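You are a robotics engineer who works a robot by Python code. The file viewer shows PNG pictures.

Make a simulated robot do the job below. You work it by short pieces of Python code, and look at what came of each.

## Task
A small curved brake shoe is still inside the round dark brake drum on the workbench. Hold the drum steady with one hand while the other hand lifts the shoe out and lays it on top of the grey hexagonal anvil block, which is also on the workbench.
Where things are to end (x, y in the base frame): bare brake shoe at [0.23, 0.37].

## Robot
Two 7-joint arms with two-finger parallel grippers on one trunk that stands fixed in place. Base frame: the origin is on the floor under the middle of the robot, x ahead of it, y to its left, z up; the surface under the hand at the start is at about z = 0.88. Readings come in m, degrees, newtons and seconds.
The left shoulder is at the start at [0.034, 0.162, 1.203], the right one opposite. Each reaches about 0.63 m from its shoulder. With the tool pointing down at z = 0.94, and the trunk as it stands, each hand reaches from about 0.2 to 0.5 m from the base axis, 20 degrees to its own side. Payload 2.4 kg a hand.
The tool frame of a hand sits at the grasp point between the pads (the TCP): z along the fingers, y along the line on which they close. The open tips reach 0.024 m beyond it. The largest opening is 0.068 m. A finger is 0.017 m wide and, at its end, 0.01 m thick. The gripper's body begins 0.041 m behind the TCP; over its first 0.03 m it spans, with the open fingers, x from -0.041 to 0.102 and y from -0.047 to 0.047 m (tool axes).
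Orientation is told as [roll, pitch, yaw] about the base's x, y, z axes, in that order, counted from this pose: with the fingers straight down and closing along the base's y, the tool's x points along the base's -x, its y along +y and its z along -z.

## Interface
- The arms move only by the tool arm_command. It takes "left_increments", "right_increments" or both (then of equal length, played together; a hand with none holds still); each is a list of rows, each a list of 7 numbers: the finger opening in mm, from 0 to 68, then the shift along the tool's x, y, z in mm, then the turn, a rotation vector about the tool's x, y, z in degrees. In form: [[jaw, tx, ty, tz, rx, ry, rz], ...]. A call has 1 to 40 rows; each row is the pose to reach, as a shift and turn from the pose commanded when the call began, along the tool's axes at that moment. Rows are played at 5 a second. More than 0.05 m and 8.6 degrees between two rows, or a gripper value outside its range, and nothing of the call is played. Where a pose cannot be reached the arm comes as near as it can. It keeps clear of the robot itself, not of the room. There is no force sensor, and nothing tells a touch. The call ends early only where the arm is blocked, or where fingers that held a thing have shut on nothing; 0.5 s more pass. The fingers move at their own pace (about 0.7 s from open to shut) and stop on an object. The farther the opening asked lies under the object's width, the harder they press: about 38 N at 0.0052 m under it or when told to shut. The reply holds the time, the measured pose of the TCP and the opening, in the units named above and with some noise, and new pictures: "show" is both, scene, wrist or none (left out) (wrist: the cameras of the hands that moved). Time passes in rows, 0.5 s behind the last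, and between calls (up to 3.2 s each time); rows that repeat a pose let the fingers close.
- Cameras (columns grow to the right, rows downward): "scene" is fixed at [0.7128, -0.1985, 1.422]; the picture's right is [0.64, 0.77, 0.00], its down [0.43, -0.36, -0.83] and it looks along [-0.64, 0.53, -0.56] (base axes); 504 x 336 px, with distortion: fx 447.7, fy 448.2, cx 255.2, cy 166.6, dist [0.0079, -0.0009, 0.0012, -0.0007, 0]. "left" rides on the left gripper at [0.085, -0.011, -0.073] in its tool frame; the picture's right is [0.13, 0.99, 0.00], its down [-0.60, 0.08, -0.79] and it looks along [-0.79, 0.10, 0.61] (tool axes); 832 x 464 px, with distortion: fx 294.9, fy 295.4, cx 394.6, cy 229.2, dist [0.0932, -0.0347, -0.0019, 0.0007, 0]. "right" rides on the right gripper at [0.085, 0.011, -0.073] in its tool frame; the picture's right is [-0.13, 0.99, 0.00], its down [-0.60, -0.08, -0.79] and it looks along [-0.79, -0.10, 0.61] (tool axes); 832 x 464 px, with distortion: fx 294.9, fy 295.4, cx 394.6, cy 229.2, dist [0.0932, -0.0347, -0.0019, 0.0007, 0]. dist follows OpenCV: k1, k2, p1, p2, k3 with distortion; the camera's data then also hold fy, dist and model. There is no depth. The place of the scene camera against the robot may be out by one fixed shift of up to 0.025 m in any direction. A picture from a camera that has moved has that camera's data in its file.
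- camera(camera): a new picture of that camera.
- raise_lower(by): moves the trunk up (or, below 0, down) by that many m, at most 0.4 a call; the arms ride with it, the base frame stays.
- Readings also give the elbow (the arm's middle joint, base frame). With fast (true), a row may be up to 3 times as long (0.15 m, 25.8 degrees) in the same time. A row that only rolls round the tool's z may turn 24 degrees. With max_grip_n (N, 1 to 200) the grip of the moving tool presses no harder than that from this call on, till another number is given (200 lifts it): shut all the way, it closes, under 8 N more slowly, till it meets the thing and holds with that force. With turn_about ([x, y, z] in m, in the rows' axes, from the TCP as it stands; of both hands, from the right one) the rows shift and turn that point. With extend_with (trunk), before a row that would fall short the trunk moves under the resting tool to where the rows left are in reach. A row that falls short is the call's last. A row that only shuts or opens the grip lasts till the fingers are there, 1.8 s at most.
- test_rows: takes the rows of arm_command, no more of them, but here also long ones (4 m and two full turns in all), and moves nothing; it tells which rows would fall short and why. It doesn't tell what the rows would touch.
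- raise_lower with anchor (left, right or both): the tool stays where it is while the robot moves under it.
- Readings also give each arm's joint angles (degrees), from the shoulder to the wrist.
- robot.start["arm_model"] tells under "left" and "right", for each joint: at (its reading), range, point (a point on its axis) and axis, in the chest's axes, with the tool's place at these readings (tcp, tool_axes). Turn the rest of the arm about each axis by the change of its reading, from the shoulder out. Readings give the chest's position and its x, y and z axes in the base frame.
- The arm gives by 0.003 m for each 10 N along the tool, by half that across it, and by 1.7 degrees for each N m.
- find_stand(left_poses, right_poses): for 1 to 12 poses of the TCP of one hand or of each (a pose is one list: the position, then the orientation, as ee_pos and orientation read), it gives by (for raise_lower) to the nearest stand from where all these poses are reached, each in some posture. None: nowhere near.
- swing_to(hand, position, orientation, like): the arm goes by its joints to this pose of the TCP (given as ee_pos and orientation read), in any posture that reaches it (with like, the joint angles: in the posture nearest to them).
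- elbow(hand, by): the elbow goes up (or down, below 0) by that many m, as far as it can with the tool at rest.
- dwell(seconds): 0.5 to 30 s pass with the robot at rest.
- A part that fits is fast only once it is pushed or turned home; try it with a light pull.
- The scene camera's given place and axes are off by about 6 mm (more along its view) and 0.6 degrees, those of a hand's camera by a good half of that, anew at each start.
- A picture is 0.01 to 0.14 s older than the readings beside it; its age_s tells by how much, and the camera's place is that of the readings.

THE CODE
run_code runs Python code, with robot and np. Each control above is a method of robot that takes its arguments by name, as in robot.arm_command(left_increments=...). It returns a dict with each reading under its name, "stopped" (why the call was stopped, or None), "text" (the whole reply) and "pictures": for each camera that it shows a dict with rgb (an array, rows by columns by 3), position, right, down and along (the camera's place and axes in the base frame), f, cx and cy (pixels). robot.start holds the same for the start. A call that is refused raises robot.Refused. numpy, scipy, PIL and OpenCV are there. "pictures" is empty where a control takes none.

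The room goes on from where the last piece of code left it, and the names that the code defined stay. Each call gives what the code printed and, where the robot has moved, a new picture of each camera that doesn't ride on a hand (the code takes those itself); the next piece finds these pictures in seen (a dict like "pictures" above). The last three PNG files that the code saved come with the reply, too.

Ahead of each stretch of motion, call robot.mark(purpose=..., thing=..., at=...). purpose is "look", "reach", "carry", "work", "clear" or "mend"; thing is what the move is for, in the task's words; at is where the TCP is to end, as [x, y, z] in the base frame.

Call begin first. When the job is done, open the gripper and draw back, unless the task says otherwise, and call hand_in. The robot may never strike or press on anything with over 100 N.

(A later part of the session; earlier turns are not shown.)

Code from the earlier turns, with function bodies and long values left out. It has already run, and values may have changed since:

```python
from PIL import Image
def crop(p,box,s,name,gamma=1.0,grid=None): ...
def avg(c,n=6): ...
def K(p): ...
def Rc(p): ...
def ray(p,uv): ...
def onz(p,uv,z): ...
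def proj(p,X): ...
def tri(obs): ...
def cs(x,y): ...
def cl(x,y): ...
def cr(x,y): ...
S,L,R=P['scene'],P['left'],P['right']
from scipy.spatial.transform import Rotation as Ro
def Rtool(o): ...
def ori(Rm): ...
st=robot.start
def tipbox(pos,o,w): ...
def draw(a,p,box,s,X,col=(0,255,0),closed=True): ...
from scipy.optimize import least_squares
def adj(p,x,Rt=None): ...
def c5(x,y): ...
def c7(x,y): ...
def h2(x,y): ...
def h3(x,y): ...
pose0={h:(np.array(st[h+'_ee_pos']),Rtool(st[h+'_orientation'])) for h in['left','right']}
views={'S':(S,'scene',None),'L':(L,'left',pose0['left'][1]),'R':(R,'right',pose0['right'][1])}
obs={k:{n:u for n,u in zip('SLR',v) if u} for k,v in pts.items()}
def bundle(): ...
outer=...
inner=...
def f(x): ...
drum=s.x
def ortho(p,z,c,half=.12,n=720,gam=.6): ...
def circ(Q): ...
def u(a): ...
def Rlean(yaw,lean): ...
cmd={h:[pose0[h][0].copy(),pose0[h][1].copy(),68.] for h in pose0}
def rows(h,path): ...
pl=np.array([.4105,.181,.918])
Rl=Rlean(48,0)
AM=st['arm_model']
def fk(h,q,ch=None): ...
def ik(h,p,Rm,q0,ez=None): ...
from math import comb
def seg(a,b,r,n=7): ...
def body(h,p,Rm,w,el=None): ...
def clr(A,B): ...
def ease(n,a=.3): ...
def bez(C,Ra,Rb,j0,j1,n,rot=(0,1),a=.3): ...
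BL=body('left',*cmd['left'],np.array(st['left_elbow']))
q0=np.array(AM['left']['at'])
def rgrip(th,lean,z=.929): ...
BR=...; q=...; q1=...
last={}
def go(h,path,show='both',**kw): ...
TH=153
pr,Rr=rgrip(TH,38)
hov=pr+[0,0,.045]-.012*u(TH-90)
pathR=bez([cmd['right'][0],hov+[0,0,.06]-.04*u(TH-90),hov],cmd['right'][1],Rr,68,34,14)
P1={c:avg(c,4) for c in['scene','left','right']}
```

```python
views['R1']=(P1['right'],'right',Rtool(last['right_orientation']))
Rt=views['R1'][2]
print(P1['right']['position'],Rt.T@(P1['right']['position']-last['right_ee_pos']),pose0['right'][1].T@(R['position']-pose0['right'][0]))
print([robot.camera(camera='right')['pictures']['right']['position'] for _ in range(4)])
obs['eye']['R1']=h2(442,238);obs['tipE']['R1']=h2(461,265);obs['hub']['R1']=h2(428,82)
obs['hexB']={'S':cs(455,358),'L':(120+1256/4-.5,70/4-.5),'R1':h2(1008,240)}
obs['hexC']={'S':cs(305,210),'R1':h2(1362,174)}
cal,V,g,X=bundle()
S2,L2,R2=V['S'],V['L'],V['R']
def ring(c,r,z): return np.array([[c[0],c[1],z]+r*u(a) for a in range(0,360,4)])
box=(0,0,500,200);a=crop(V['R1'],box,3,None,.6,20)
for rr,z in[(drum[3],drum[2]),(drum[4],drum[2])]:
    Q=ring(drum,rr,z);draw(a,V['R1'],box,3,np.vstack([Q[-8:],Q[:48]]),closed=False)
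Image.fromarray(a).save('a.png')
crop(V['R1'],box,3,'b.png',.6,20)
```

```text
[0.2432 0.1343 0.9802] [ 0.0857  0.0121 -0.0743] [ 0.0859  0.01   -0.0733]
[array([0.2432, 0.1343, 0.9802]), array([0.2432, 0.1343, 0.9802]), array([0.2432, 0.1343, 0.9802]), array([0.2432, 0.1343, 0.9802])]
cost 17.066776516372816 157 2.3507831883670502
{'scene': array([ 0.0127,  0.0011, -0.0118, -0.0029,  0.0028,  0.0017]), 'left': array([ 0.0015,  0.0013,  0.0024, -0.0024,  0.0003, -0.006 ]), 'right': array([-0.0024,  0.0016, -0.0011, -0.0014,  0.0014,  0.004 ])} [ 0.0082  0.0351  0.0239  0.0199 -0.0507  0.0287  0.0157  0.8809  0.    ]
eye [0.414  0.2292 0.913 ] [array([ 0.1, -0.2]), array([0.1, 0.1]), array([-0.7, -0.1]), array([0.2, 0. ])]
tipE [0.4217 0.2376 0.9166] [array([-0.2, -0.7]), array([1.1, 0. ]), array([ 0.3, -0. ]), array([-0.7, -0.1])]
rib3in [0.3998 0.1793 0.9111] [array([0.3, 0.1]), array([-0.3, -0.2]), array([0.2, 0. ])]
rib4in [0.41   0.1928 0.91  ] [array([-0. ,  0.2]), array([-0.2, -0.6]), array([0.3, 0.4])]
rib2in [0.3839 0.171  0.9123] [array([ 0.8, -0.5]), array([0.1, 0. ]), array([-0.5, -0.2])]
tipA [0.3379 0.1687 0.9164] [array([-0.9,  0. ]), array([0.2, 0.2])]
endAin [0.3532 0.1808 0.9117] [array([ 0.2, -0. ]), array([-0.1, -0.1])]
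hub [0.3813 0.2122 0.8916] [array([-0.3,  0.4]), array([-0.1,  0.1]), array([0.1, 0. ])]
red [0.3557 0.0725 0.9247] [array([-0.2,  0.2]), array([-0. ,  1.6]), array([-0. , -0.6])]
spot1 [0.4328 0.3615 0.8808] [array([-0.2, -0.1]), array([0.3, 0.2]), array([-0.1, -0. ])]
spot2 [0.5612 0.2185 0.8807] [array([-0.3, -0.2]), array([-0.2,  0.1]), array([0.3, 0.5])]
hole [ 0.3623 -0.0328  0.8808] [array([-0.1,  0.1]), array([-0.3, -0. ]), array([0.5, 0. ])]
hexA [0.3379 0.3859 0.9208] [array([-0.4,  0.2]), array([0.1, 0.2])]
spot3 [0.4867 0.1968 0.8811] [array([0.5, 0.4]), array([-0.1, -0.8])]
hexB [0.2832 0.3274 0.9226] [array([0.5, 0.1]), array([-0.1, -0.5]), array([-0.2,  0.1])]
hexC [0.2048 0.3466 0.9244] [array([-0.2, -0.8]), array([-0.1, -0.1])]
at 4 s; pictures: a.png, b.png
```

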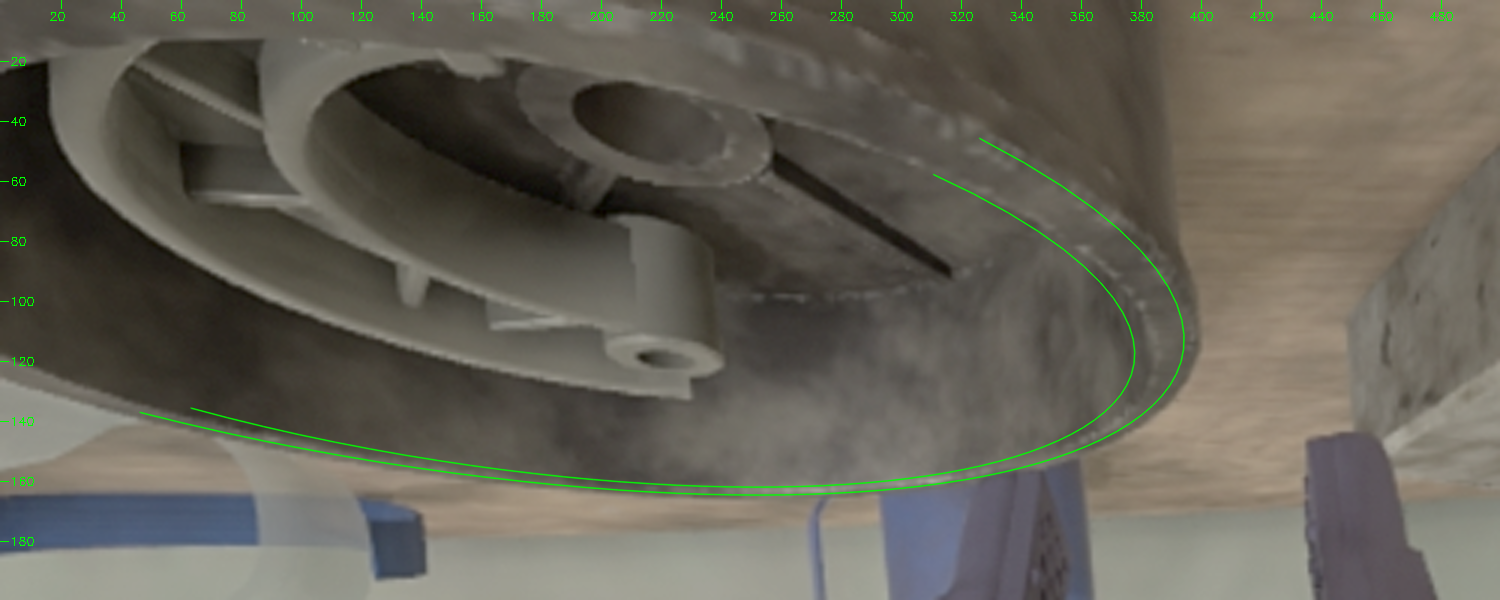

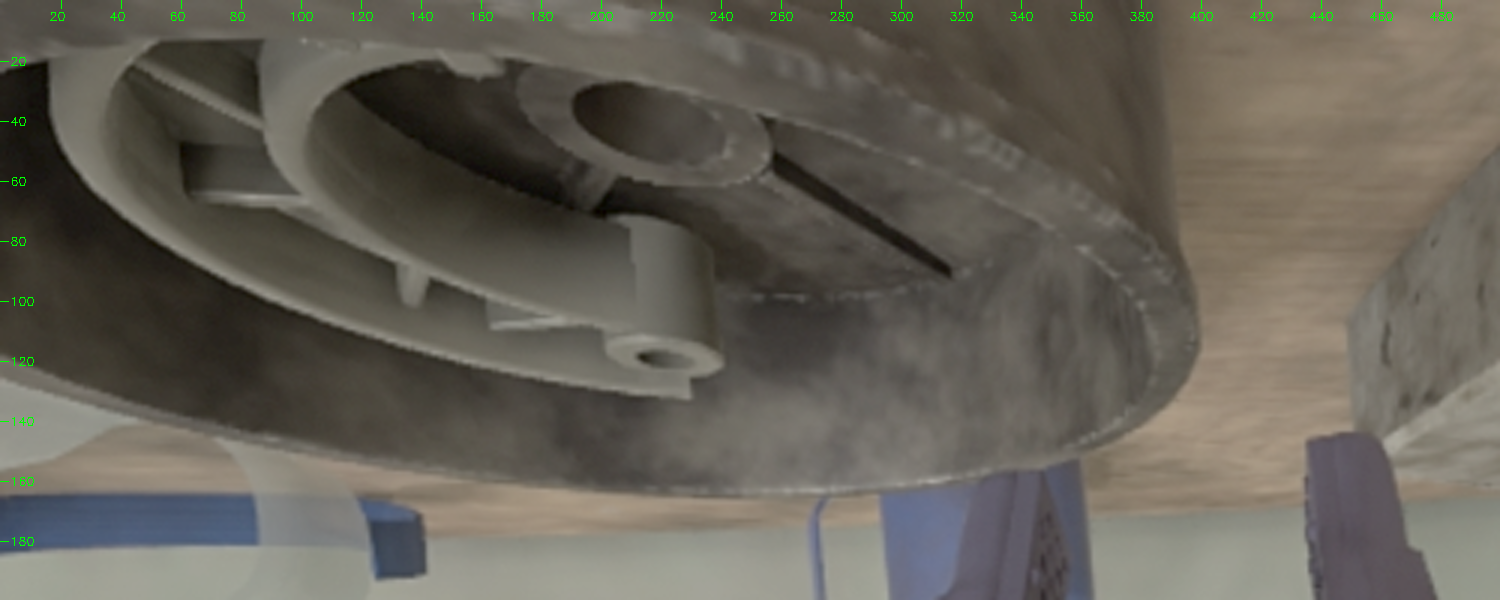

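```python
NOM={'left':np.array([.085,-.011,-.073]),'right':np.array([.085,.011,-.073])}
RCT={'left':pose0['left'][1].T@Rc(L),'right':pose0['right'][1].T@Rc(R)}
def tcp_from(h,p):
    Rm=Ro.from_matrix(Rc(p)@RCT[h].T).as_matrix();return p['position']-Rm@NOM[h],Rm
p=robot.camera(camera='right')['pictures']['right']
for q in(R,P1['right'],p): a,b=tcp_from('right',q);print(q['position'],a,ori(b))
for q in(L,P1['left']): a,b=tcp_from('left',q);print(a,ori(b))
print(np.abs(p['rgb'].astype(int)-P1['right']['rgb']).mean())
nm=lambda p:'S' if p['f']>400 else('L' if p['position'][1]>.2 else 'R')
outer2=[(nm(p),w) for p,w in outer]+[('R1',h3(*w)) for w in[(1201,335),(1185,388),(1120,437),(1000,476),(800,496),(500,484),(200,438),(1160,240),(1040,155)]]
inner2=[(nm(p),w) for p,w in inner]+[('R1',h3(*w)) for w in[(1145,350),(1125,400),(1115,285),(1000,205),(800,122),(600,70),(400,45)]]
def f(x):
    r=[]
    for O,rr in((outer2,x[3]),(inner2,x[4])):
        for n,w in O:
            q=onz(V[n],w,x[2]);d=q[:2]-x[:2];a=np.degrees(np.arctan2(d[1],d[0]))
            e=proj(V[n],np.array([x[:3]+rr*u(a-.5),x[:3]+rr*u(a+.5)]));t=e[1]-e[0];t/=np.linalg.norm(t);dd=np.array(w)-e.mean(0)
            r.append(t[0]*dd[1]-t[1]*dd[0])
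    return r
s=least_squares(f,drum,loss='soft_l1',x_scale=.001);print(s.x,s.fun.round(1))
for w in[(1201,335),(1145,350)]: q=onz(V['R1'],h3(*w),s.x[2]);print(q,(q-s.x[:3])@u(TH))
drum2=s.x
```

```text
[0.2642 0.0637 1.2099] [0.3492 0.0527 1.1369] [-0.  0. -0.]
[0.2432 0.1343 0.9802] [0.3043 0.2287 0.9749] [  0.108  -37.9665  62.6602]
[0.2432 0.1343 0.9802] [0.3043 0.2287 0.9749] [  0.108  -37.9665  62.6602]
[0.2696 0.2865 1.1827] [ 0.1  0.1 -0. ]
[0.2696 0.2865 1.1823] [ 0.053   0.1642 -0.0036]
0.6578611986074271
[0.3812 0.213  0.9291 0.0802 0.0718] [-0.6 -0.4 -0.1 -0.4 -0.3 -0.5 -1.8 -1.4 -1.1 -0.9 -0.9 -2.5 -1.8 -0.2  0.9 -0.6  0.1  0.1 -1.1 -0.8 -0.7 -1.6 -0.5 -0.   0.6  1.8  0.4  1.3  1.1 -0.1 -0.3
 -0.5  0.8  2.5  3.7  2.3  1.1  1.1  0.2 -0.2 -0.3 -0.7 -1.5 -0.4  2.3  3.1  1.   0.3 -0.1 -1.  -0.8  1.3 -0.3 -0.3 -0.   0.3 -0.5  0.9 -0.2 -0.1 -0.3 -2.3]
[0.3122 0.2551 0.9291] 0.08056510248800475
[0.3218 0.2536 0.9291] 0.07137425486561277
at 4 s; pictures: none, as the robot has not moved
```

```python
pose0={'left':tcp_from('left',L),'right':tcp_from('right',R)}
cal,V,g,X=bundle();S2,L2,R2=V['S'],V['L'],V['R']
s=least_squares(f,drum,loss='soft_l1',x_scale=.001);print(s.x);fdrum=f
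for w in[(1201,335),(1145,350)]: q=onz(V['R1'],h3(*w),s.x[2]);print(q,(q-s.x[:3])@u(TH))
drum=s.x
```

```text
cost 17.42615255551636 157 1.6710075548425203
{'scene': array([ 0.0144, -0.003 , -0.0097, -0.0031,  0.0033, -0.0024]), 'left': array([-0.0007,  0.0024,  0.0009, -0.0017,  0.0047, -0.0015]), 'right': array([-0.0015,  0.0008, -0.0008, -0.002 , -0.0016,  0.0078])} [ 0.0081  0.0351  0.0244  0.0201 -0.0503  0.0286  0.0157  0.8797 -0.    ]
eye [0.4153 0.2287 0.912 ] [array([ 0.1, -0.2]), array([-0., -0.]), array([-0.8,  0.1]), array([0.3, 0. ])]
tipE [0.4231 0.237  0.9157] [array([-0.3, -0.6]), array([ 1., -0.]), array([0.3, 0.1]), array([-0.5, -0.1])]
rib3in [0.4008 0.1787 0.9101] [array([0.3, 0.1]), array([-0.4, -0.3]), array([0.2, 0.1])]
rib4in [0.4111 0.1923 0.9089] [array([-0.1,  0.2]), array([-0.2, -0.7]), array([0.4, 0.5])]
rib2in [0.3849 0.1705 0.9113] [array([ 0.8, -0.5]), array([ 0. , -0.2]), array([-0.3, -0.1])]
tipA [0.3388 0.1684 0.9157] [array([-0.7,  0. ]), array([0.2, 0.2])]
endAin [0.3541 0.1805 0.911 ] [array([ 0.3, -0. ]), array([-0.1, -0.1])]
hub [0.3825 0.2118 0.8905] [array([-0.3,  0.5]), array([-0.1,  0.1]), array([0.1, 0.1])]
red [0.356  0.0716 0.9237] [array([-0.1,  0.2]), array([-0.1,  1.2]), array([ 0. , -0.5])]
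spot1 [0.4348 0.3616 0.8797] [array([-0.3, -0.1]), array([0.3, 0.3]), array([-0.1, -0. ])]
spot2 [0.5632 0.2175 0.8795] [array([-0.3, -0.2]), array([-0.2,  0.4]), array([0.2, 0.4])]
hole [ 0.3623 -0.0343  0.8797] [array([0.1, 0.1]), array([-0.2, -0.1]), array([0.2, 0. ])]
hexA [0.3397 0.3864 0.9202] [array([-0.4,  0.2]), array([0.1, 0.2])]
spot3 [0.4883 0.196  0.8799] [array([0.5, 0.4]), array([-0.1, -0.8])]
hexB [0.2844 0.328  0.9221] [array([0.6, 0. ]), array([-0. , -0.7]), array([-0.2,  0.1])]
hexC [0.2055 0.3476 0.9241] [array([-0.2, -0.9]), array([-0.1, -0.1])]
[0.3824 0.2126 0.9281 0.0805 0.0722]
[0.3136 0.2555 0.9281] 0.08079029327743995
[0.3233 0.2539 0.9281] 0.07150924218409704
at 4 s; pictures: none, as the robot has not moved
```

```python
tgt=np.array([drum[0],drum[1],.9295])+.0757*u(TH)-.004*u(TH-90)
cur,_=tcp_from('right',P1['right'])
off=.5*(cmd['right'][0]-cur)+.5*np.array([.001,.001,-.0004])
pr=tgt+off;print(tgt,pr)
path=bez([cmd['right'][0],pr+[0,0,.02],pr],Rr,Rr,34,28,6,a=.4)
t=robot.test_rows(right_increments=rows('right',path))['text'];print(t)
if t.startswith('every'):
    r=go('right',path,show='wrist');p=r['pictures']['right'];a,b=tcp_from('right',p);print(a,ori(b),(a-tgt)@u(TH),(a-tgt)@u(TH-90))
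    crop(p,(0,0,832,464),2,'c.png',.7,50)
```

```text
[0.3132 0.2434 0.9295] [0.3155 0.2453 0.9288]
every row is in reach
None clock: 5.5
left_ee_pos: [0.2676, 0.2859, 1.1806]
left_orientation: [0.0, 0.1, 0.0]
left_gripper_width: 0.0679
left_joint angles: [2.5, 118.1, 18.3, 113.2, 122.4, -93.2, 28.9]
left_elbow: [0.0585, 0.3704, 1.3223]
right_ee_pos: [0.3131, 0.2438, 0.9296]
right_orientation: [0.0, -37.8, 62.8]
right_gripper_width: 0.0298
right_joint angles: [76.0, -19.1, -107.7, 67.4, -127.0, 41.4, -137.5]
right_elbow: [0.2421, -0.0607, 1.1306]
right joints allow a turn about the tool's z of: [150.0, -40.0]
trunk travel left (down, up): [-0.416, 0.433]
chest position: [0.0181, 0.003, 1.2041]
chest axes: [[0.9982, -0.0002, -0.0604], [0.0, 1.0, -0.0031], [0.0604, 0.0031, 0.9982]]
[0.3125 0.243  0.9292] [  0.3031 -37.844   62.6743] 0.0003977552620187493 -0.0006759030422854144
at 6 s; pictures: scene, c.png
```

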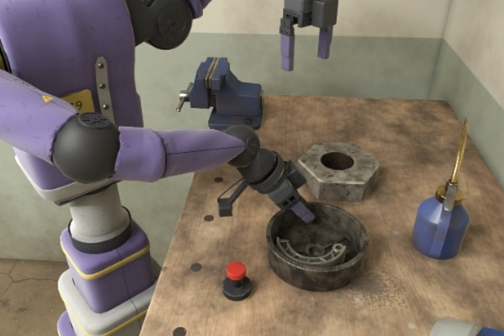

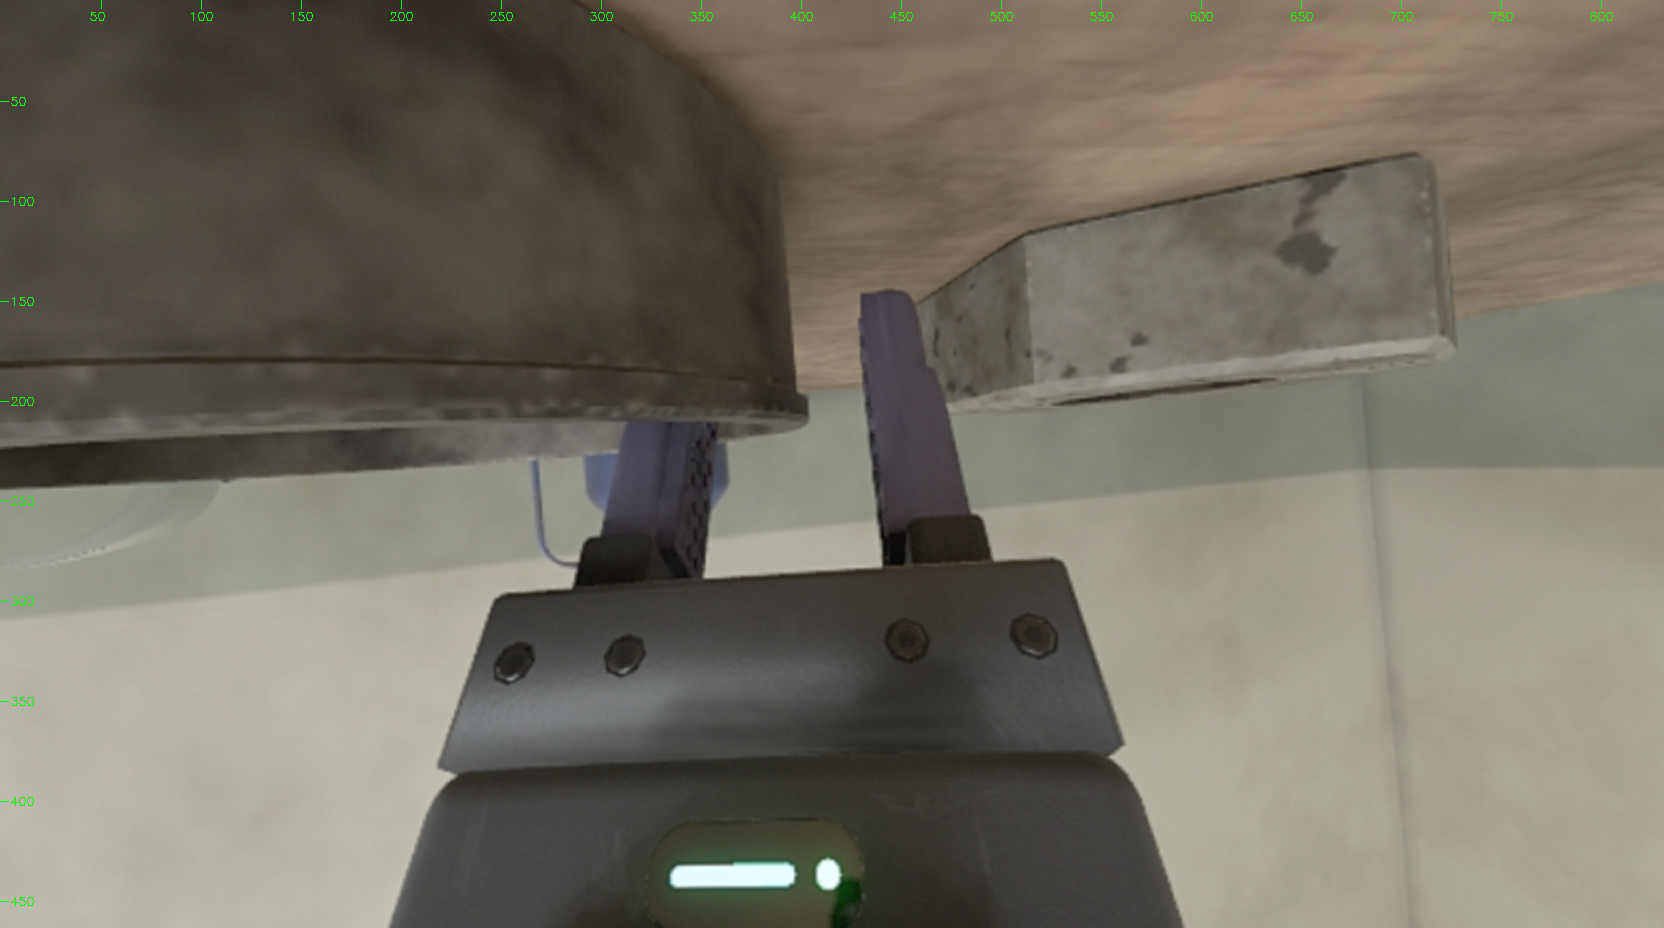

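```python
PR2=avg('right',3)
robot.mark(purpose='work',thing='brake drum',at=[float(v) for v in tgt])
r=go('right',[(pr,Rr,0)],show='wrist',max_grip_n=20);p=r['pictures']['right'];a,b=tcp_from('right',p);print(a,ori(b))
crop(p,(0,0,832,464),2,'c.png',.7,50)
S3=avg('scene')
Image.fromarray(np.hstack([crop(S,(255,190,380,300),6,None,.7,10),crop(S3,(255,190,380,300),6,None,.7,10)])).save('a.png')
```

```text
None clock: 7.0
left_ee_pos: [0.2677, 0.2861, 1.1807]
left_orientation: [0.0, 0.1, 0.0]
left_gripper_width: 0.0679
left_joint angles: [2.8, 118.0, 18.2, 113.3, 122.4, -93.4, 29.0]
left_elbow: [0.0601, 0.3699, 1.3227]
right_ee_pos: [0.3135, 0.2438, 0.9298]
right_orientation: [0.1, -37.9, 63.1]
right_gripper_width: 0.0111
right_joint angles: [76.1, -18.9, -107.7, 67.6, -126.7, 41.1, -137.8]
right_elbow: [0.2426, -0.0619, 1.1311]
right joints allow a turn about the tool's z of: [150.0, -40.0]
trunk travel left (down, up): [-0.416, 0.433]
chest position: [0.0189, 0.003, 1.2037]
chest axes: [[0.9981, -0.0002, -0.0609], [0.0, 1.0, -0.0032], [0.0609, 0.0032, 0.9981]]
[0.3139 0.2426 0.9287] [  0.3906 -37.8885  62.9527]
at 7 s; pictures: scene, c.png, a.png
```

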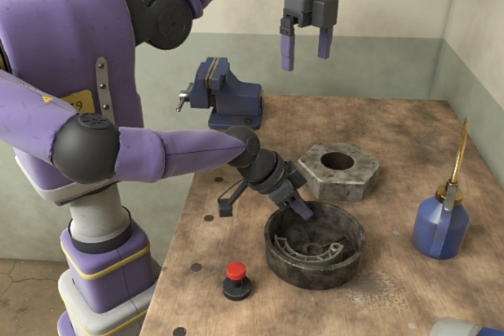

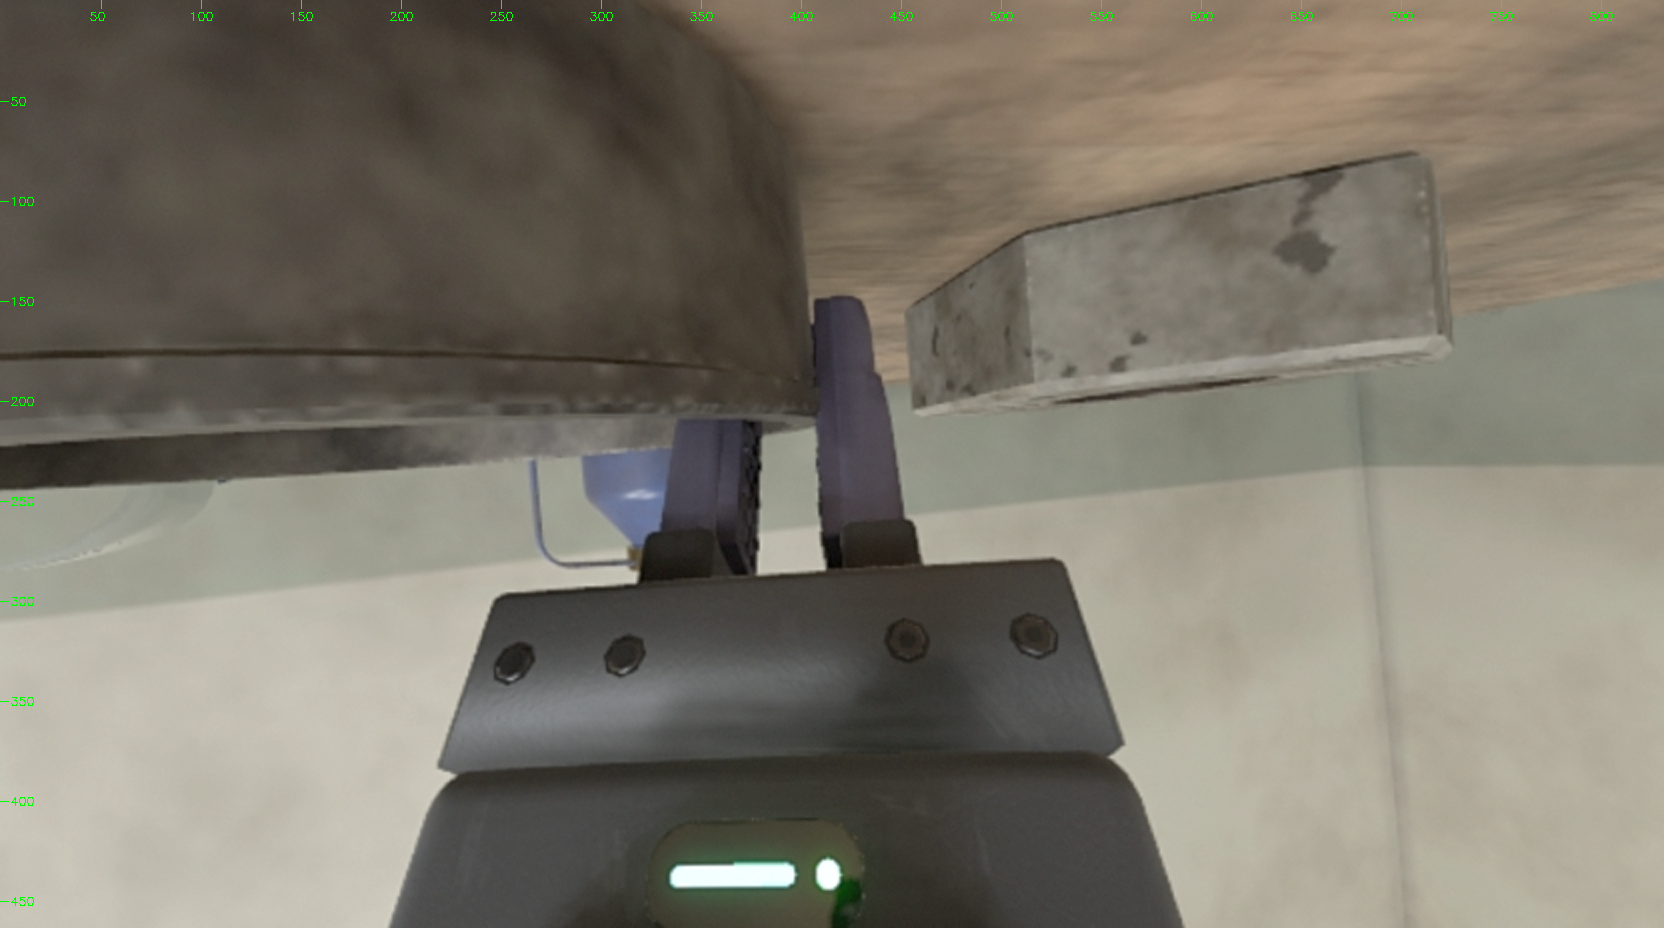

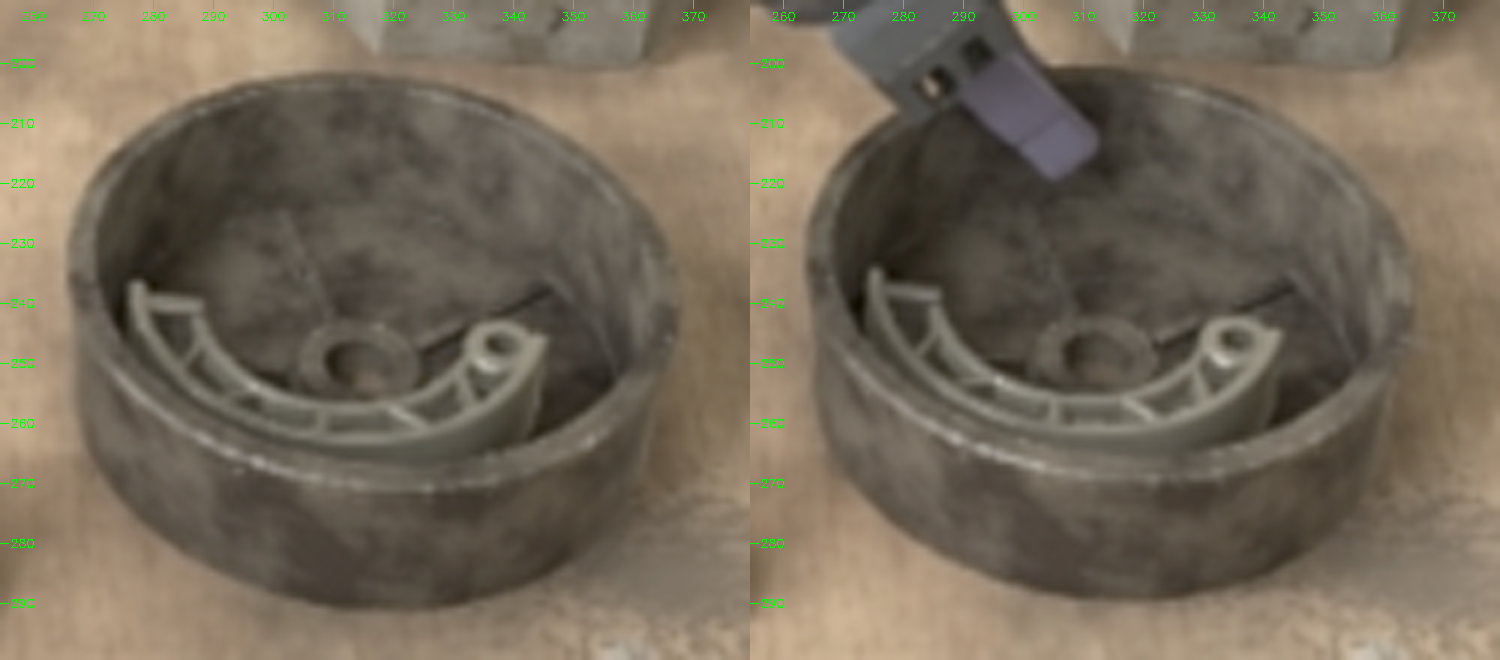

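```python
d=onz(S2,(255+(1232-750)/6-.5,190+337/6-.5),.912)-onz(S2,(255+498/6-.5,190+344/6-.5),.912);print(d)
BR=body('right',np.array([.3139,.2426,.9287]),Rr,11,np.array(last['right_elbow']))
sc=np.array([.3765,.2085,0])+d
PH=-42;pl=sc+.0455*u(PH)+[0,0,.918];Rl=Rlean(PH+90,0);print(pl)
def shoeB(p,Rm):
    Q=np.array([sc+.046*u(a)+[0,0,.901] for a in np.linspace(-132,28,12)]);return np.c_[p+(Q-pl)@Rl@Rm.T,np.full(12,.017)]
pp=np.array([.221,.361,.955]);Rp=Rlean(PH+90-80,0)
q0=np.array(last['left_joint angles'])
for dz,ez in[(.18,1.22),(.18,1.26),(.18,1.29),(.2,1.30),(.16,1.28)]:
    q1,e=ik('left',pl+[0,0,dz],Rl,np.array([100,42,-106,84,97,-80,89.]),ez);cs_=[]
    for t in np.linspace(0,1,21):
        p,Rm,J=fk('left',q0+(q1-q0)*t);cs_.append(clr(body('left',p,Rm,68,J[3]),BR))
    print('swing',dz,ez,q1.round(0),round(e,1),min(cs_))
    q=q1;cs_=[]
    for z in np.linspace(dz,0,9):
        q,_=ik('left',pl+[0,0,z],Rl,q);cs_.append(clr(body('left',pl+[0,0,z],Rl,34,fk('left',q)[2][3]),BR))
    print('   down',q.round(0),fk('left',q)[2][3],min(cs_))
    cs_=[];es=[];qs=[]
    for p,Rm,w in bez([pl,pl+[0,0,.13],[.42,.30,1.09],[.33,.39,1.06],pp+[0,0,.07],pp],Rl,Rp,19,19,24,rot=(.3,.9)):
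        q,e=ik('left',p,Rm,q);B=body('left',p,Rm,w,fk('left',q)[2][3]);B['s']=shoeB(p,Rm);cs_.append(clr(B,BR));es.append(e);qs.append(q)
    print('   carry',q.round(0),fk('left',q)[2][3],min(cs_[5:]),max(es),np.abs(np.diff(qs,axis=0)).max(),np.min(qs,0).round(0),np.max(qs,0).round(0))
```

```text
[-0.0045 -0.0012  0.    ]
[0.4058 0.1768 0.918 ]
swing 0.18 1.22 [  98.   42.  -82.   84.   92. -101.   90.] 0.0 (0.03, 'f', 'b')
   down [ 76.  39. -90.  78.  79. -76.  88.] [0.2259 0.2944 1.1413] (0.013, 'fa', 'b')
   carry [ 79. 100. -98. 117.  82. -70. -13.] [0.018  0.403  1.2016] (-0.017, 's', 'b') 4.977772960131524e-05 11.294333709312532 [ 76.  39. -98.  78.  79. -95. -14.] [ 92. 101. -83. 118.  90. -70.  89.]
swing 0.18 1.26 [ 113.   41. -105.   84.  105.  -89.   89.] 0.0 (0.013, 'f', 'b')
   down [  89.   37. -113.   78.   92.  -65.   89.] [0.2376 0.2883 1.1775] (0.015, 'c', 'fa')
   carry [ 104.  101. -120.  117.   79.  -75.  -14.] [0.0116 0.4019 1.1841] (-0.017, 's', 'b') 4.7025793935282844e-05 11.168954636451787 [  89.   37. -120.   78.   79.  -89.  -15.] [ 112.  102. -109.  118.   98.  -65.   89.]
swing 0.18 1.29 [ 123.   38. -122.   84.  115.  -80.   85.] 0.0 (-0.004, 'f', 'b')
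   down [  98.   33. -129.   78.  103.  -56.   88.] [0.2462 0.2757 1.2032] (0.015, 'c', 'fa')
   carry [ 124.  105. -135.  117.   76.  -81.  -15.] [0.0059 0.3988 1.1632] (-0.017, 's', 'b') 5.501542641344936e-05 10.806585798344514 [  98.   33. -135.   78.   76.  -89.  -16.] [ 130.  105. -127.  118.  108.  -56.   88.]
swing 0.2 1.3 [ 126.   37. -123.   82.  117.  -83.   84.] 0.0 (0.002, 'f', 'b')
   down [  99.   32. -130.   78.  104.  -55.   87.] [0.2469 0.2743 1.2052] (0.015, 'c', 'fa')
   carry [ 126.  105. -136.  117.   76.  -81.  -15.] [0.0054 0.3984 1.1609] (-0.017, 's', 'b') 5.722837926522262e-05 10.764479428002105 [  99.   32. -136.   78.   76.  -90.  -16.] [ 132.  106. -129.  118.  109.  -55.   88.]
swing 0.16 1.28 [ 120.   38. -122.   85.  112.  -78.   86.] 0.0 (-0.01, 'f', 'b')
   down [  98.   33. -128.   78.  103.  -56.   88.] [0.2456 0.2768 1.2015] (0.015, 'c', 'fa')
   carry [ 123.  104. -134.  117.   77.  -80.  -15.] [0.0063 0.3992 1.1651] (-0.017, 's', 'b') 5.3657134005849445e-05 10.841107079998167 [  98.   33. -134.   78.   77.  -89.  -16.] [ 129.  105. -126.  118.  107.  -57.   88.]
at 7 s; pictures: none, as the robot has not moved
```

```python
hv=pl+[0.004,0.004,.195]
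q1,e=ik('left',hv,Rl,np.array([100,42,-106,84,97,-80,89.]),1.252)
print(q1,min(clr(body('left',p,Rm,68,J[3]),BR) for p,Rm,J in[fk('left',q0+(q1-q0)*t) for t in np.linspace(0,1,21)]))
robot.mark(purpose='reach',thing='brake shoe',at=[float(v) for v in pl])
try:
    r=robot.swing_to(hand='left',position=[float(v) for v in hv],orientation=[0,0,PH+90],like=[float(v) for v in q1]);last.update(r);print(r['stopped'],r['text'])
    cmd['left']=[hv,Rl,68.]
    P2={c:avg(c,4) for c in['scene','left']}
    a,b=tcp_from('left',P2['left']);print(hv,a,ori(b))
    crop(P2['left'],(0,0,832,464),2,'c.png',.7,50)
except robot.Refused as e: print('refused',e)
```

```text
[108.917   41.0937 -96.4797  80.7725 101.0126 -95.7154  87.553 ] (0.029, 'f', 'b')
None clock: 10.7
left_ee_pos: [0.4104, 0.181, 1.1125]
left_orientation: [0.1, 0.0, 47.9]
left_gripper_width: 0.0679
left_joint angles: [107.5, 42.2, -92.9, 83.3, 99.5, -97.7, 89.4]
left_elbow: [0.2194, 0.305, 1.2433]
right_ee_pos: [0.3136, 0.243, 0.9285]
right_orientation: [0.1, -37.6, 63.2]
right_gripper_width: 0.011
right_joint angles: [76.6, -19.2, -107.6, 67.7, -126.3, 41.6, -137.7]
right_elbow: [0.2382, -0.0587, 1.1292]
trunk travel left (down, up): [-0.416, 0.433]
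chest position: [0.02, 0.0033, 1.2028]
chest axes: [[0.9981, -0.0002, -0.0622], [0.0, 1.0, -0.0025], [0.0622, 0.0025, 0.9981]]
[0.4098 0.1808 1.113 ] [0.4112 0.18   1.1138] [ 0.1183  0.1727 47.7688]
at 11 s; pictures: scene, c.png
```

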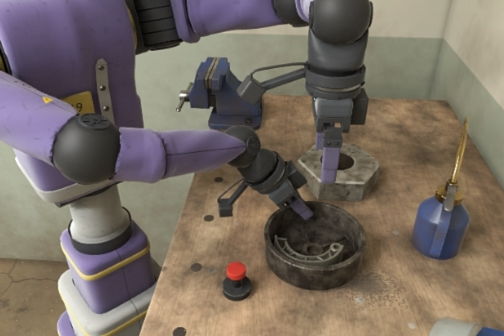

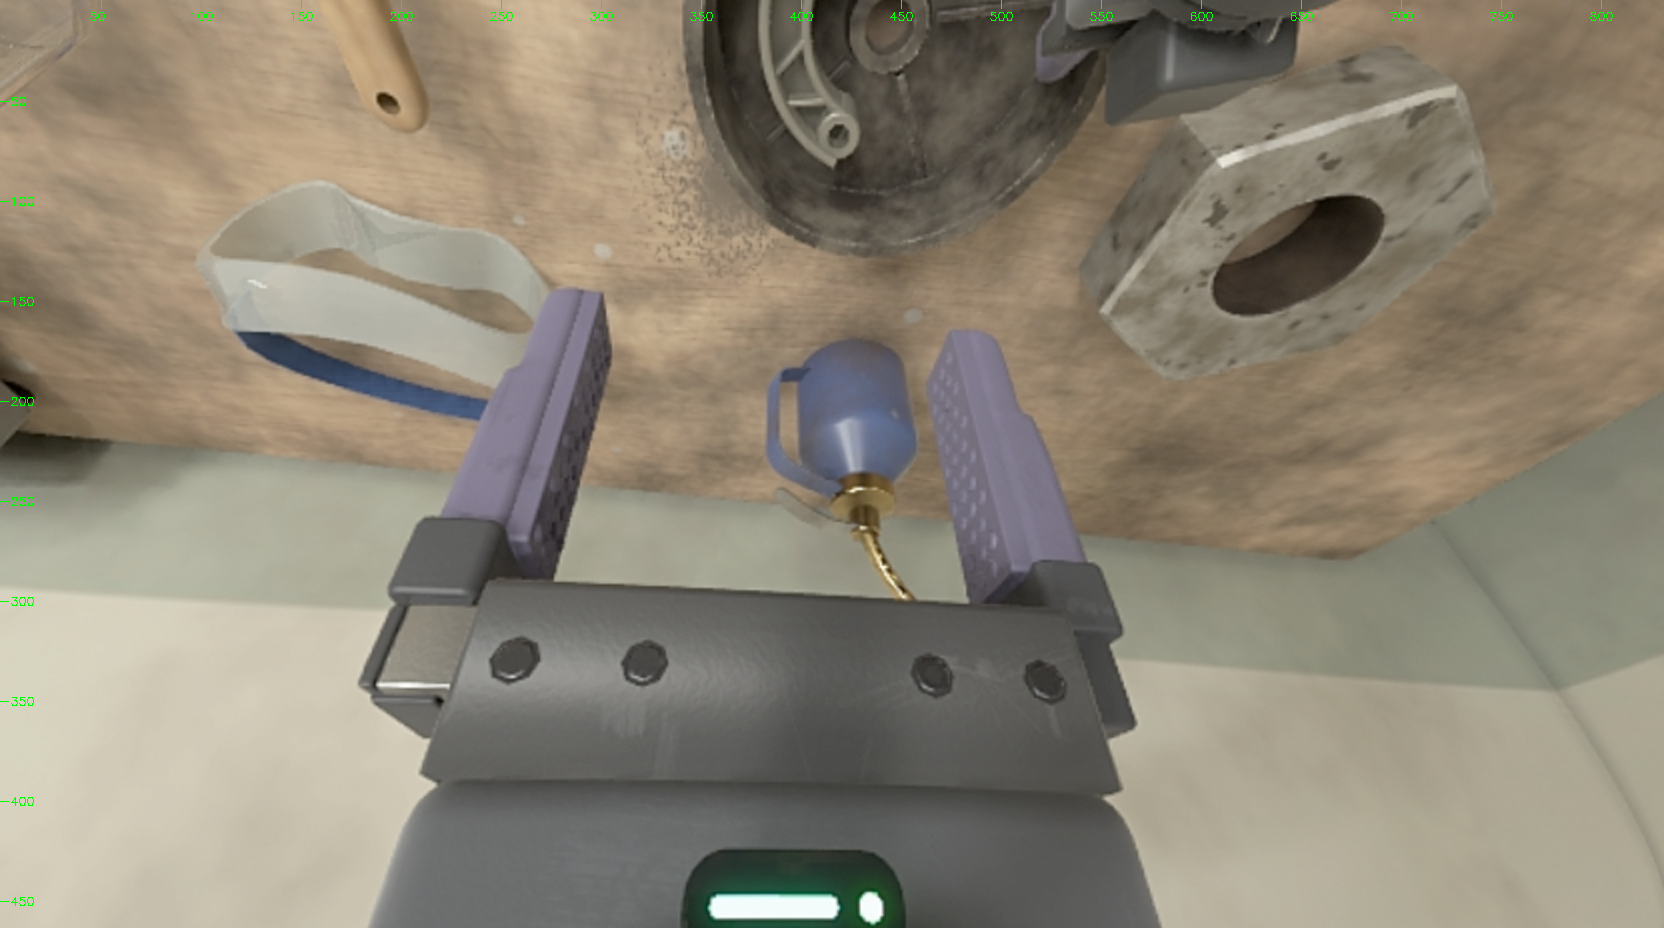

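```python
views['L2']=(P2['left'],'left',b)
obs['spot1']['L2']=h2(913,316);obs['spot2']['L2']=h2(603,251);obs['spot3']['L2']=h2(676,142)
obs['hexA']['L2']=h2(1106,311);obs['hexB']['L2']=h2(1222,163);obs['hexC']['L2']=h2(1455,91)
cal,V,g,X=bundle();S2=V['S'];S3=adj(P2['scene'],cal['scene'])
Image.fromarray(np.hstack([ortho(V['L2'],.914,drum,.11),ortho(S3,.914,drum,.11)])).save('a.png')
Image.fromarray(np.hstack([ortho(V['L2'],.924,[.27,.4]),ortho(S3,.924,[.27,.4])])).save('b.png')
print('eye',tri([(V['L2'],h2(838,134)),(S3,(255+(1232-750)/6-.5,190+337/6-.5))]))
BR=body('right',np.array([.3139,.2426,.9287]),Rr,11,np.array(last['right_elbow']))
qq=np.array(last['left_joint angles'])
for z in np.linspace(.195,0,9): qq,_=ik('left',pl+[0,0,z],Rl,qq)
for C,rot in[([pl,pl+[0,0,.12],[.45,.25,1.10],[.37,.41,1.10],pp+[0,0,.09],pp],(.35,.95)),([pl,pl+[0,0,.12],[.45,.23,1.12],[.37,.40,1.13],pp+[0,0,.10],pp],(.35,.95)),([pl,pl+[0,0,.14],[.44,.21,1.14],[.34,.37,1.16],pp+[0,0,.12],pp],(.35,.95))]:
    pa=bez(C,Rl,Rp,19,19,24,rot=rot);q=qq;cs_=[]
    for p,Rm,w in pa:
        q,e=ik('left',p,Rm,q);B=body('left',p,Rm,w,fk('left',q)[2][3]);B['s']=shoeB(p,Rm);cs_.append(clr(B,BR))
    print(max(p[2] for p,_,_ in pa),cs_)
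    print(robot.test_rows(left_increments=rows('left',[(pl,Rl,34)]+pa))['text'])
```

```text
cost 29.26696173304793 169 5.195058854425757
{'scene': array([ 0.0152, -0.0046, -0.0096, -0.0047,  0.0059, -0.0054]), 'left': array([-0.0002,  0.0024,  0.0006, -0.0022,  0.0033,  0.0016]), 'right': array([-0.0014,  0.0015, -0.0012,  0.001 , -0.0005,  0.013 ])} [ 0.0081  0.0353  0.0243  0.0189 -0.0503  0.0292  0.016   0.8788 -0.    ]
eye [0.4158 0.228  0.9117] [array([ 0.1, -0.2]), array([-0.1, -0.1]), array([-0.6,  0.1]), array([0.3, 0. ])]
tipE [0.4236 0.2363 0.9153] [array([-0.2, -0.7]), array([ 0.9, -0.1]), array([0.4, 0.1]), array([-0.7, -0.2])]
rib3in [0.401  0.1779 0.9097] [array([0.4, 0.1]), array([-0.4, -0.4]), array([0.2, 0.1])]
rib4in [0.4114 0.1915 0.9085] [array([-0. ,  0.2]), array([-0.3, -0.8]), array([0.4, 0.5])]
rib2in [0.385  0.1698 0.911 ] [array([ 0.9, -0.5]), array([ 0. , -0.2]), array([-0.4, -0. ])]
tipA [0.3389 0.1679 0.9154] [array([-0.7,  0. ]), array([0.2, 0.1])]
endAin [0.3543 0.1799 0.9107] [array([ 0.4, -0. ]), array([-0.2, -0.1])]
hub [0.3828 0.2113 0.89  ] [array([-0.2,  0.5]), array([-0.1, -0. ]), array([0.1, 0.1])]
red [0.3556 0.0709 0.9236] [array([-0.1,  0.2]), array([-0. ,  1.2]), array([-0.1, -0.5])]
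spot1 [0.4359 0.3607 0.8788] [array([-0.2,  0.2]), array([-0.2,  0.1]), array([-0.2,  0. ]), array([0.7, 0.7])]
spot2 [0.5639 0.2155 0.8787] [array([-0.5,  0. ]), array([-0.7, -0. ]), array([-0.1,  0.4]), array([0.4, 0.8])]
hole [ 0.3617 -0.0354  0.879 ] [array([0.1, 0.4]), array([-0.2, -0.3]), array([0.3, 0.1])]
hexA [0.3403 0.3862 0.9192] [array([-0.4,  0.3]), array([-0.1, -0.3]), array([-0. ,  0.8])]
spot3 [0.4876 0.1948 0.879 ] [array([-0. ,  0.2]), array([ 0.1, -1.8]), array([-0.5,  0.3])]
hexB [0.2843 0.3274 0.9223] [array([ 0.3, -0.3]), array([-0.5, -1.2]), array([0.2, 0.1]), array([-0.8,  0.4])]
hexC [0.2059 0.3486 0.9237] [array([ 0.1, -1. ]), array([-0.8, -0.4]), array([ 3.6, -0. ])]
eye (array([0.4128, 0.2236, 0.9142]), [0.6, 0.6])
1.0713362750705793 [(0.018, 'fa', 'fa'), (0.02, 'fa', 'fa'), (0.025, 'b', 'b'), (0.014, 's', 'b'), (0.002, 's', 'b'), (-0.008, 's', 'b'), (-0.009, 's', 'b'), (-0.001, 's', 'b'), (0.012, 's', 'b'), (0.029, 's', 'b'), (0.047, 's', 'b'), (0.06, 'c', 'fa'), (0.078, 'c', 'fa'), (0.088, 'f', 'b'), (0.089, 'f', 'b'), (0.091, 'f', 'b'), (0.094, 'f', 'b'), (0.097, 's', 'b'), (0.095, 's', 'b'), (0.094, 'b', 'b'), (0.089, 's', 'f'), (0.086, 's', 'f'), (0.085, 's', 'f'), (0.085, 's', 'f')]
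every row is in reach
1.088769329310994 [(0.018, 'fa', 'fa'), (0.02, 'fa', 'fa'), (0.024, 's', 'b'), (0.013, 's', 'b'), (0.001, 's', 'b'), (-0.008, 's', 'b'), (-0.007, 's', 'b'), (0.002, 's', 'b'), (0.015, 's', 'b'), (0.033, 's', 'b'), (0.052, 's', 'b'), (0.068, 'c', 'fa'), (0.082, 's', 'b'), (0.09, 'f', 'b'), (0.091, 'f', 'b'), (0.092, 'f', 'b'), (0.094, 'f', 'b'), (0.096, 's', 'b'), (0.094, 's', 'b'), (0.094, 'b', 'b'), (0.089, 's', 'f'), (0.086, 's', 'f'), (0.085, 's', 'f'), (0.085, 's', 'f')]
every row is in reach
1.1106794144126946 [(0.018, 'fa', 'fa'), (0.02, 'fa', 'fa'), (0.023, 's', 'b'), (0.012, 's', 'b'), (-0.001, 's', 'b'), (-0.008, 's', 'b'), (-0.007, 's', 'b'), (0.001, 's', 'b'), (0.014, 's', 'b'), (0.031, 's', 'b'), (0.05, 's', 'b'), (0.067, 's', 'b'), (0.081, 's', 'b'), (0.089, 'f', 'b'), (0.091, 'f', 'b'), (0.092, 'f', 'b'), (0.095, 'f', 'b'), (0.095, 's', 'b'), (0.093, 's', 'b'), (0.093, 's', 'b'), (0.089, 's', 'f'), (0.086, 's', 'f'), (0.085, 's', 'f'), (0.085, 's', 'f')]
every row is in reach
at 11 s; pictures: scene, a.png, b.png
```

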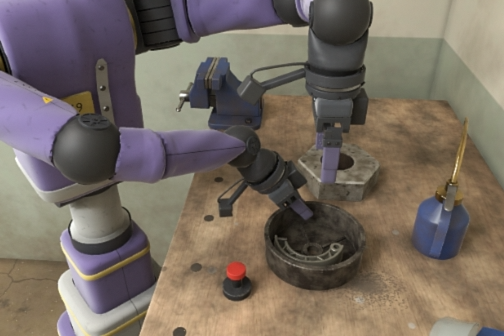

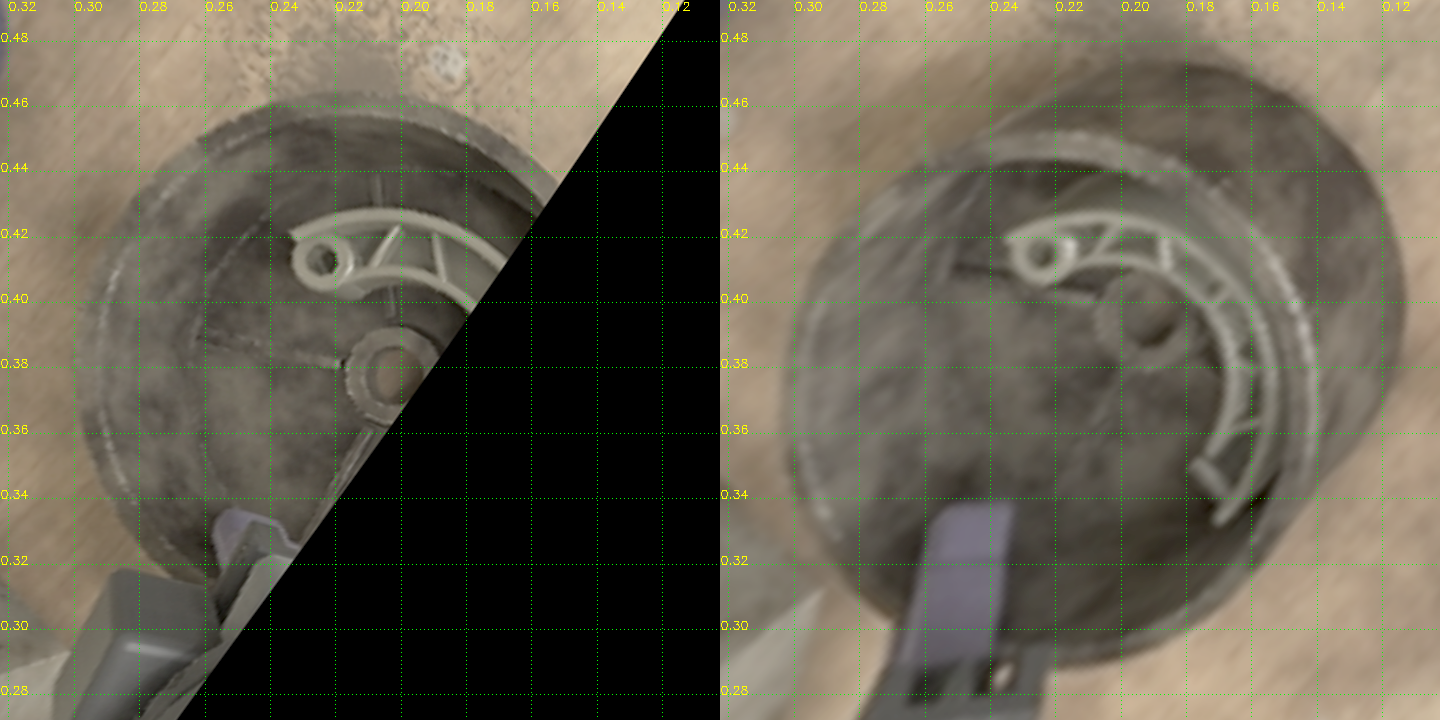

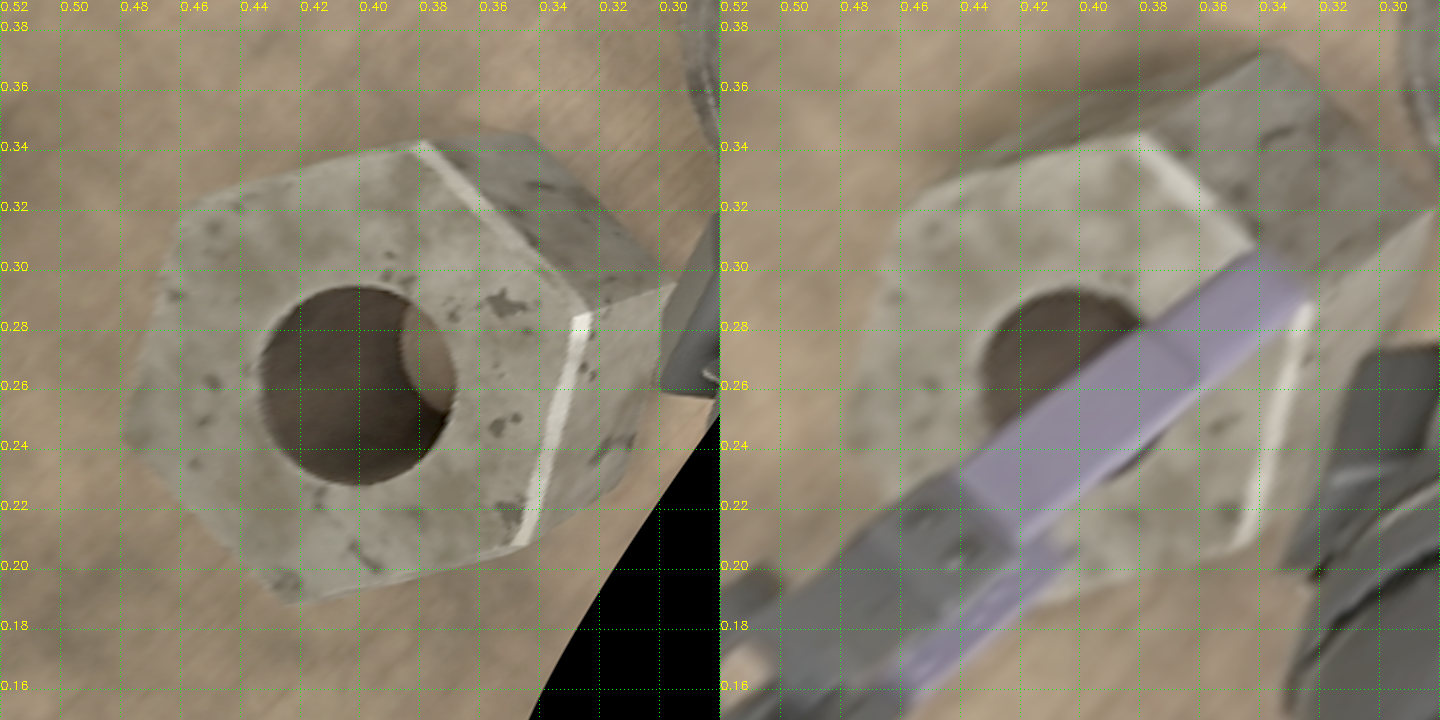

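```python
h2_=pl+[0,0,.047]-.002*u(PH)
path=bez([cmd['left'][0],h2_+[0,0,.05],h2_],Rl,Rl,68,30,9,a=.4)
r=go('left',path,show='none')
P3={c:avg(c,4) for c in['scene','left']}
a,b=tcp_from('left',P3['left']);print(h2_,a,ori(b));L3=adj(P3['left'],cal['left'],b)
crop(P3['left'],(230,0,630,260),4,'c.png',.6,20)
Image.fromarray(np.hstack([ortho(L3,.915,drum,.11),ortho(L3,.928,drum,.11)])).save('a.png')
crop(P3['scene'],(160,40,420,300),4,'b.png',.7,20)
```

```text
None clock: 12.9
left_ee_pos: [0.405, 0.178, 0.9637]
left_orientation: [0.2, 0.1, 47.9]
left_gripper_width: 0.0309
left_joint angles: [88.0, 42.8, -98.5, 86.0, 86.9, -77.6, 91.7]
left_elbow: [0.2277, 0.3085, 1.1824]
right_ee_pos: [0.3136, 0.2429, 0.9285]
right_orientation: [0.1, -37.6, 63.2]
right_gripper_width: 0.0111
right_joint angles: [75.6, -19.1, -107.0, 67.3, -126.9, 41.9, -138.5]
right_elbow: [0.2389, -0.0628, 1.1269]
left joints allow a turn about the tool's z of: [20.0, -80.0]
trunk travel left (down, up): [-0.416, 0.433]
chest position: [0.0192, 0.0022, 1.2038]
chest axes: [[0.9981, -0.0002, -0.0616], [0.0, 1.0, -0.0024], [0.0616, 0.0023, 0.9981]]
[0.4044 0.1782 0.965 ] [0.4054 0.177  0.9645] [ 0.3034  0.2262 47.7364]
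at 13 s; pictures: scene, c.png, a.png, b.png
```

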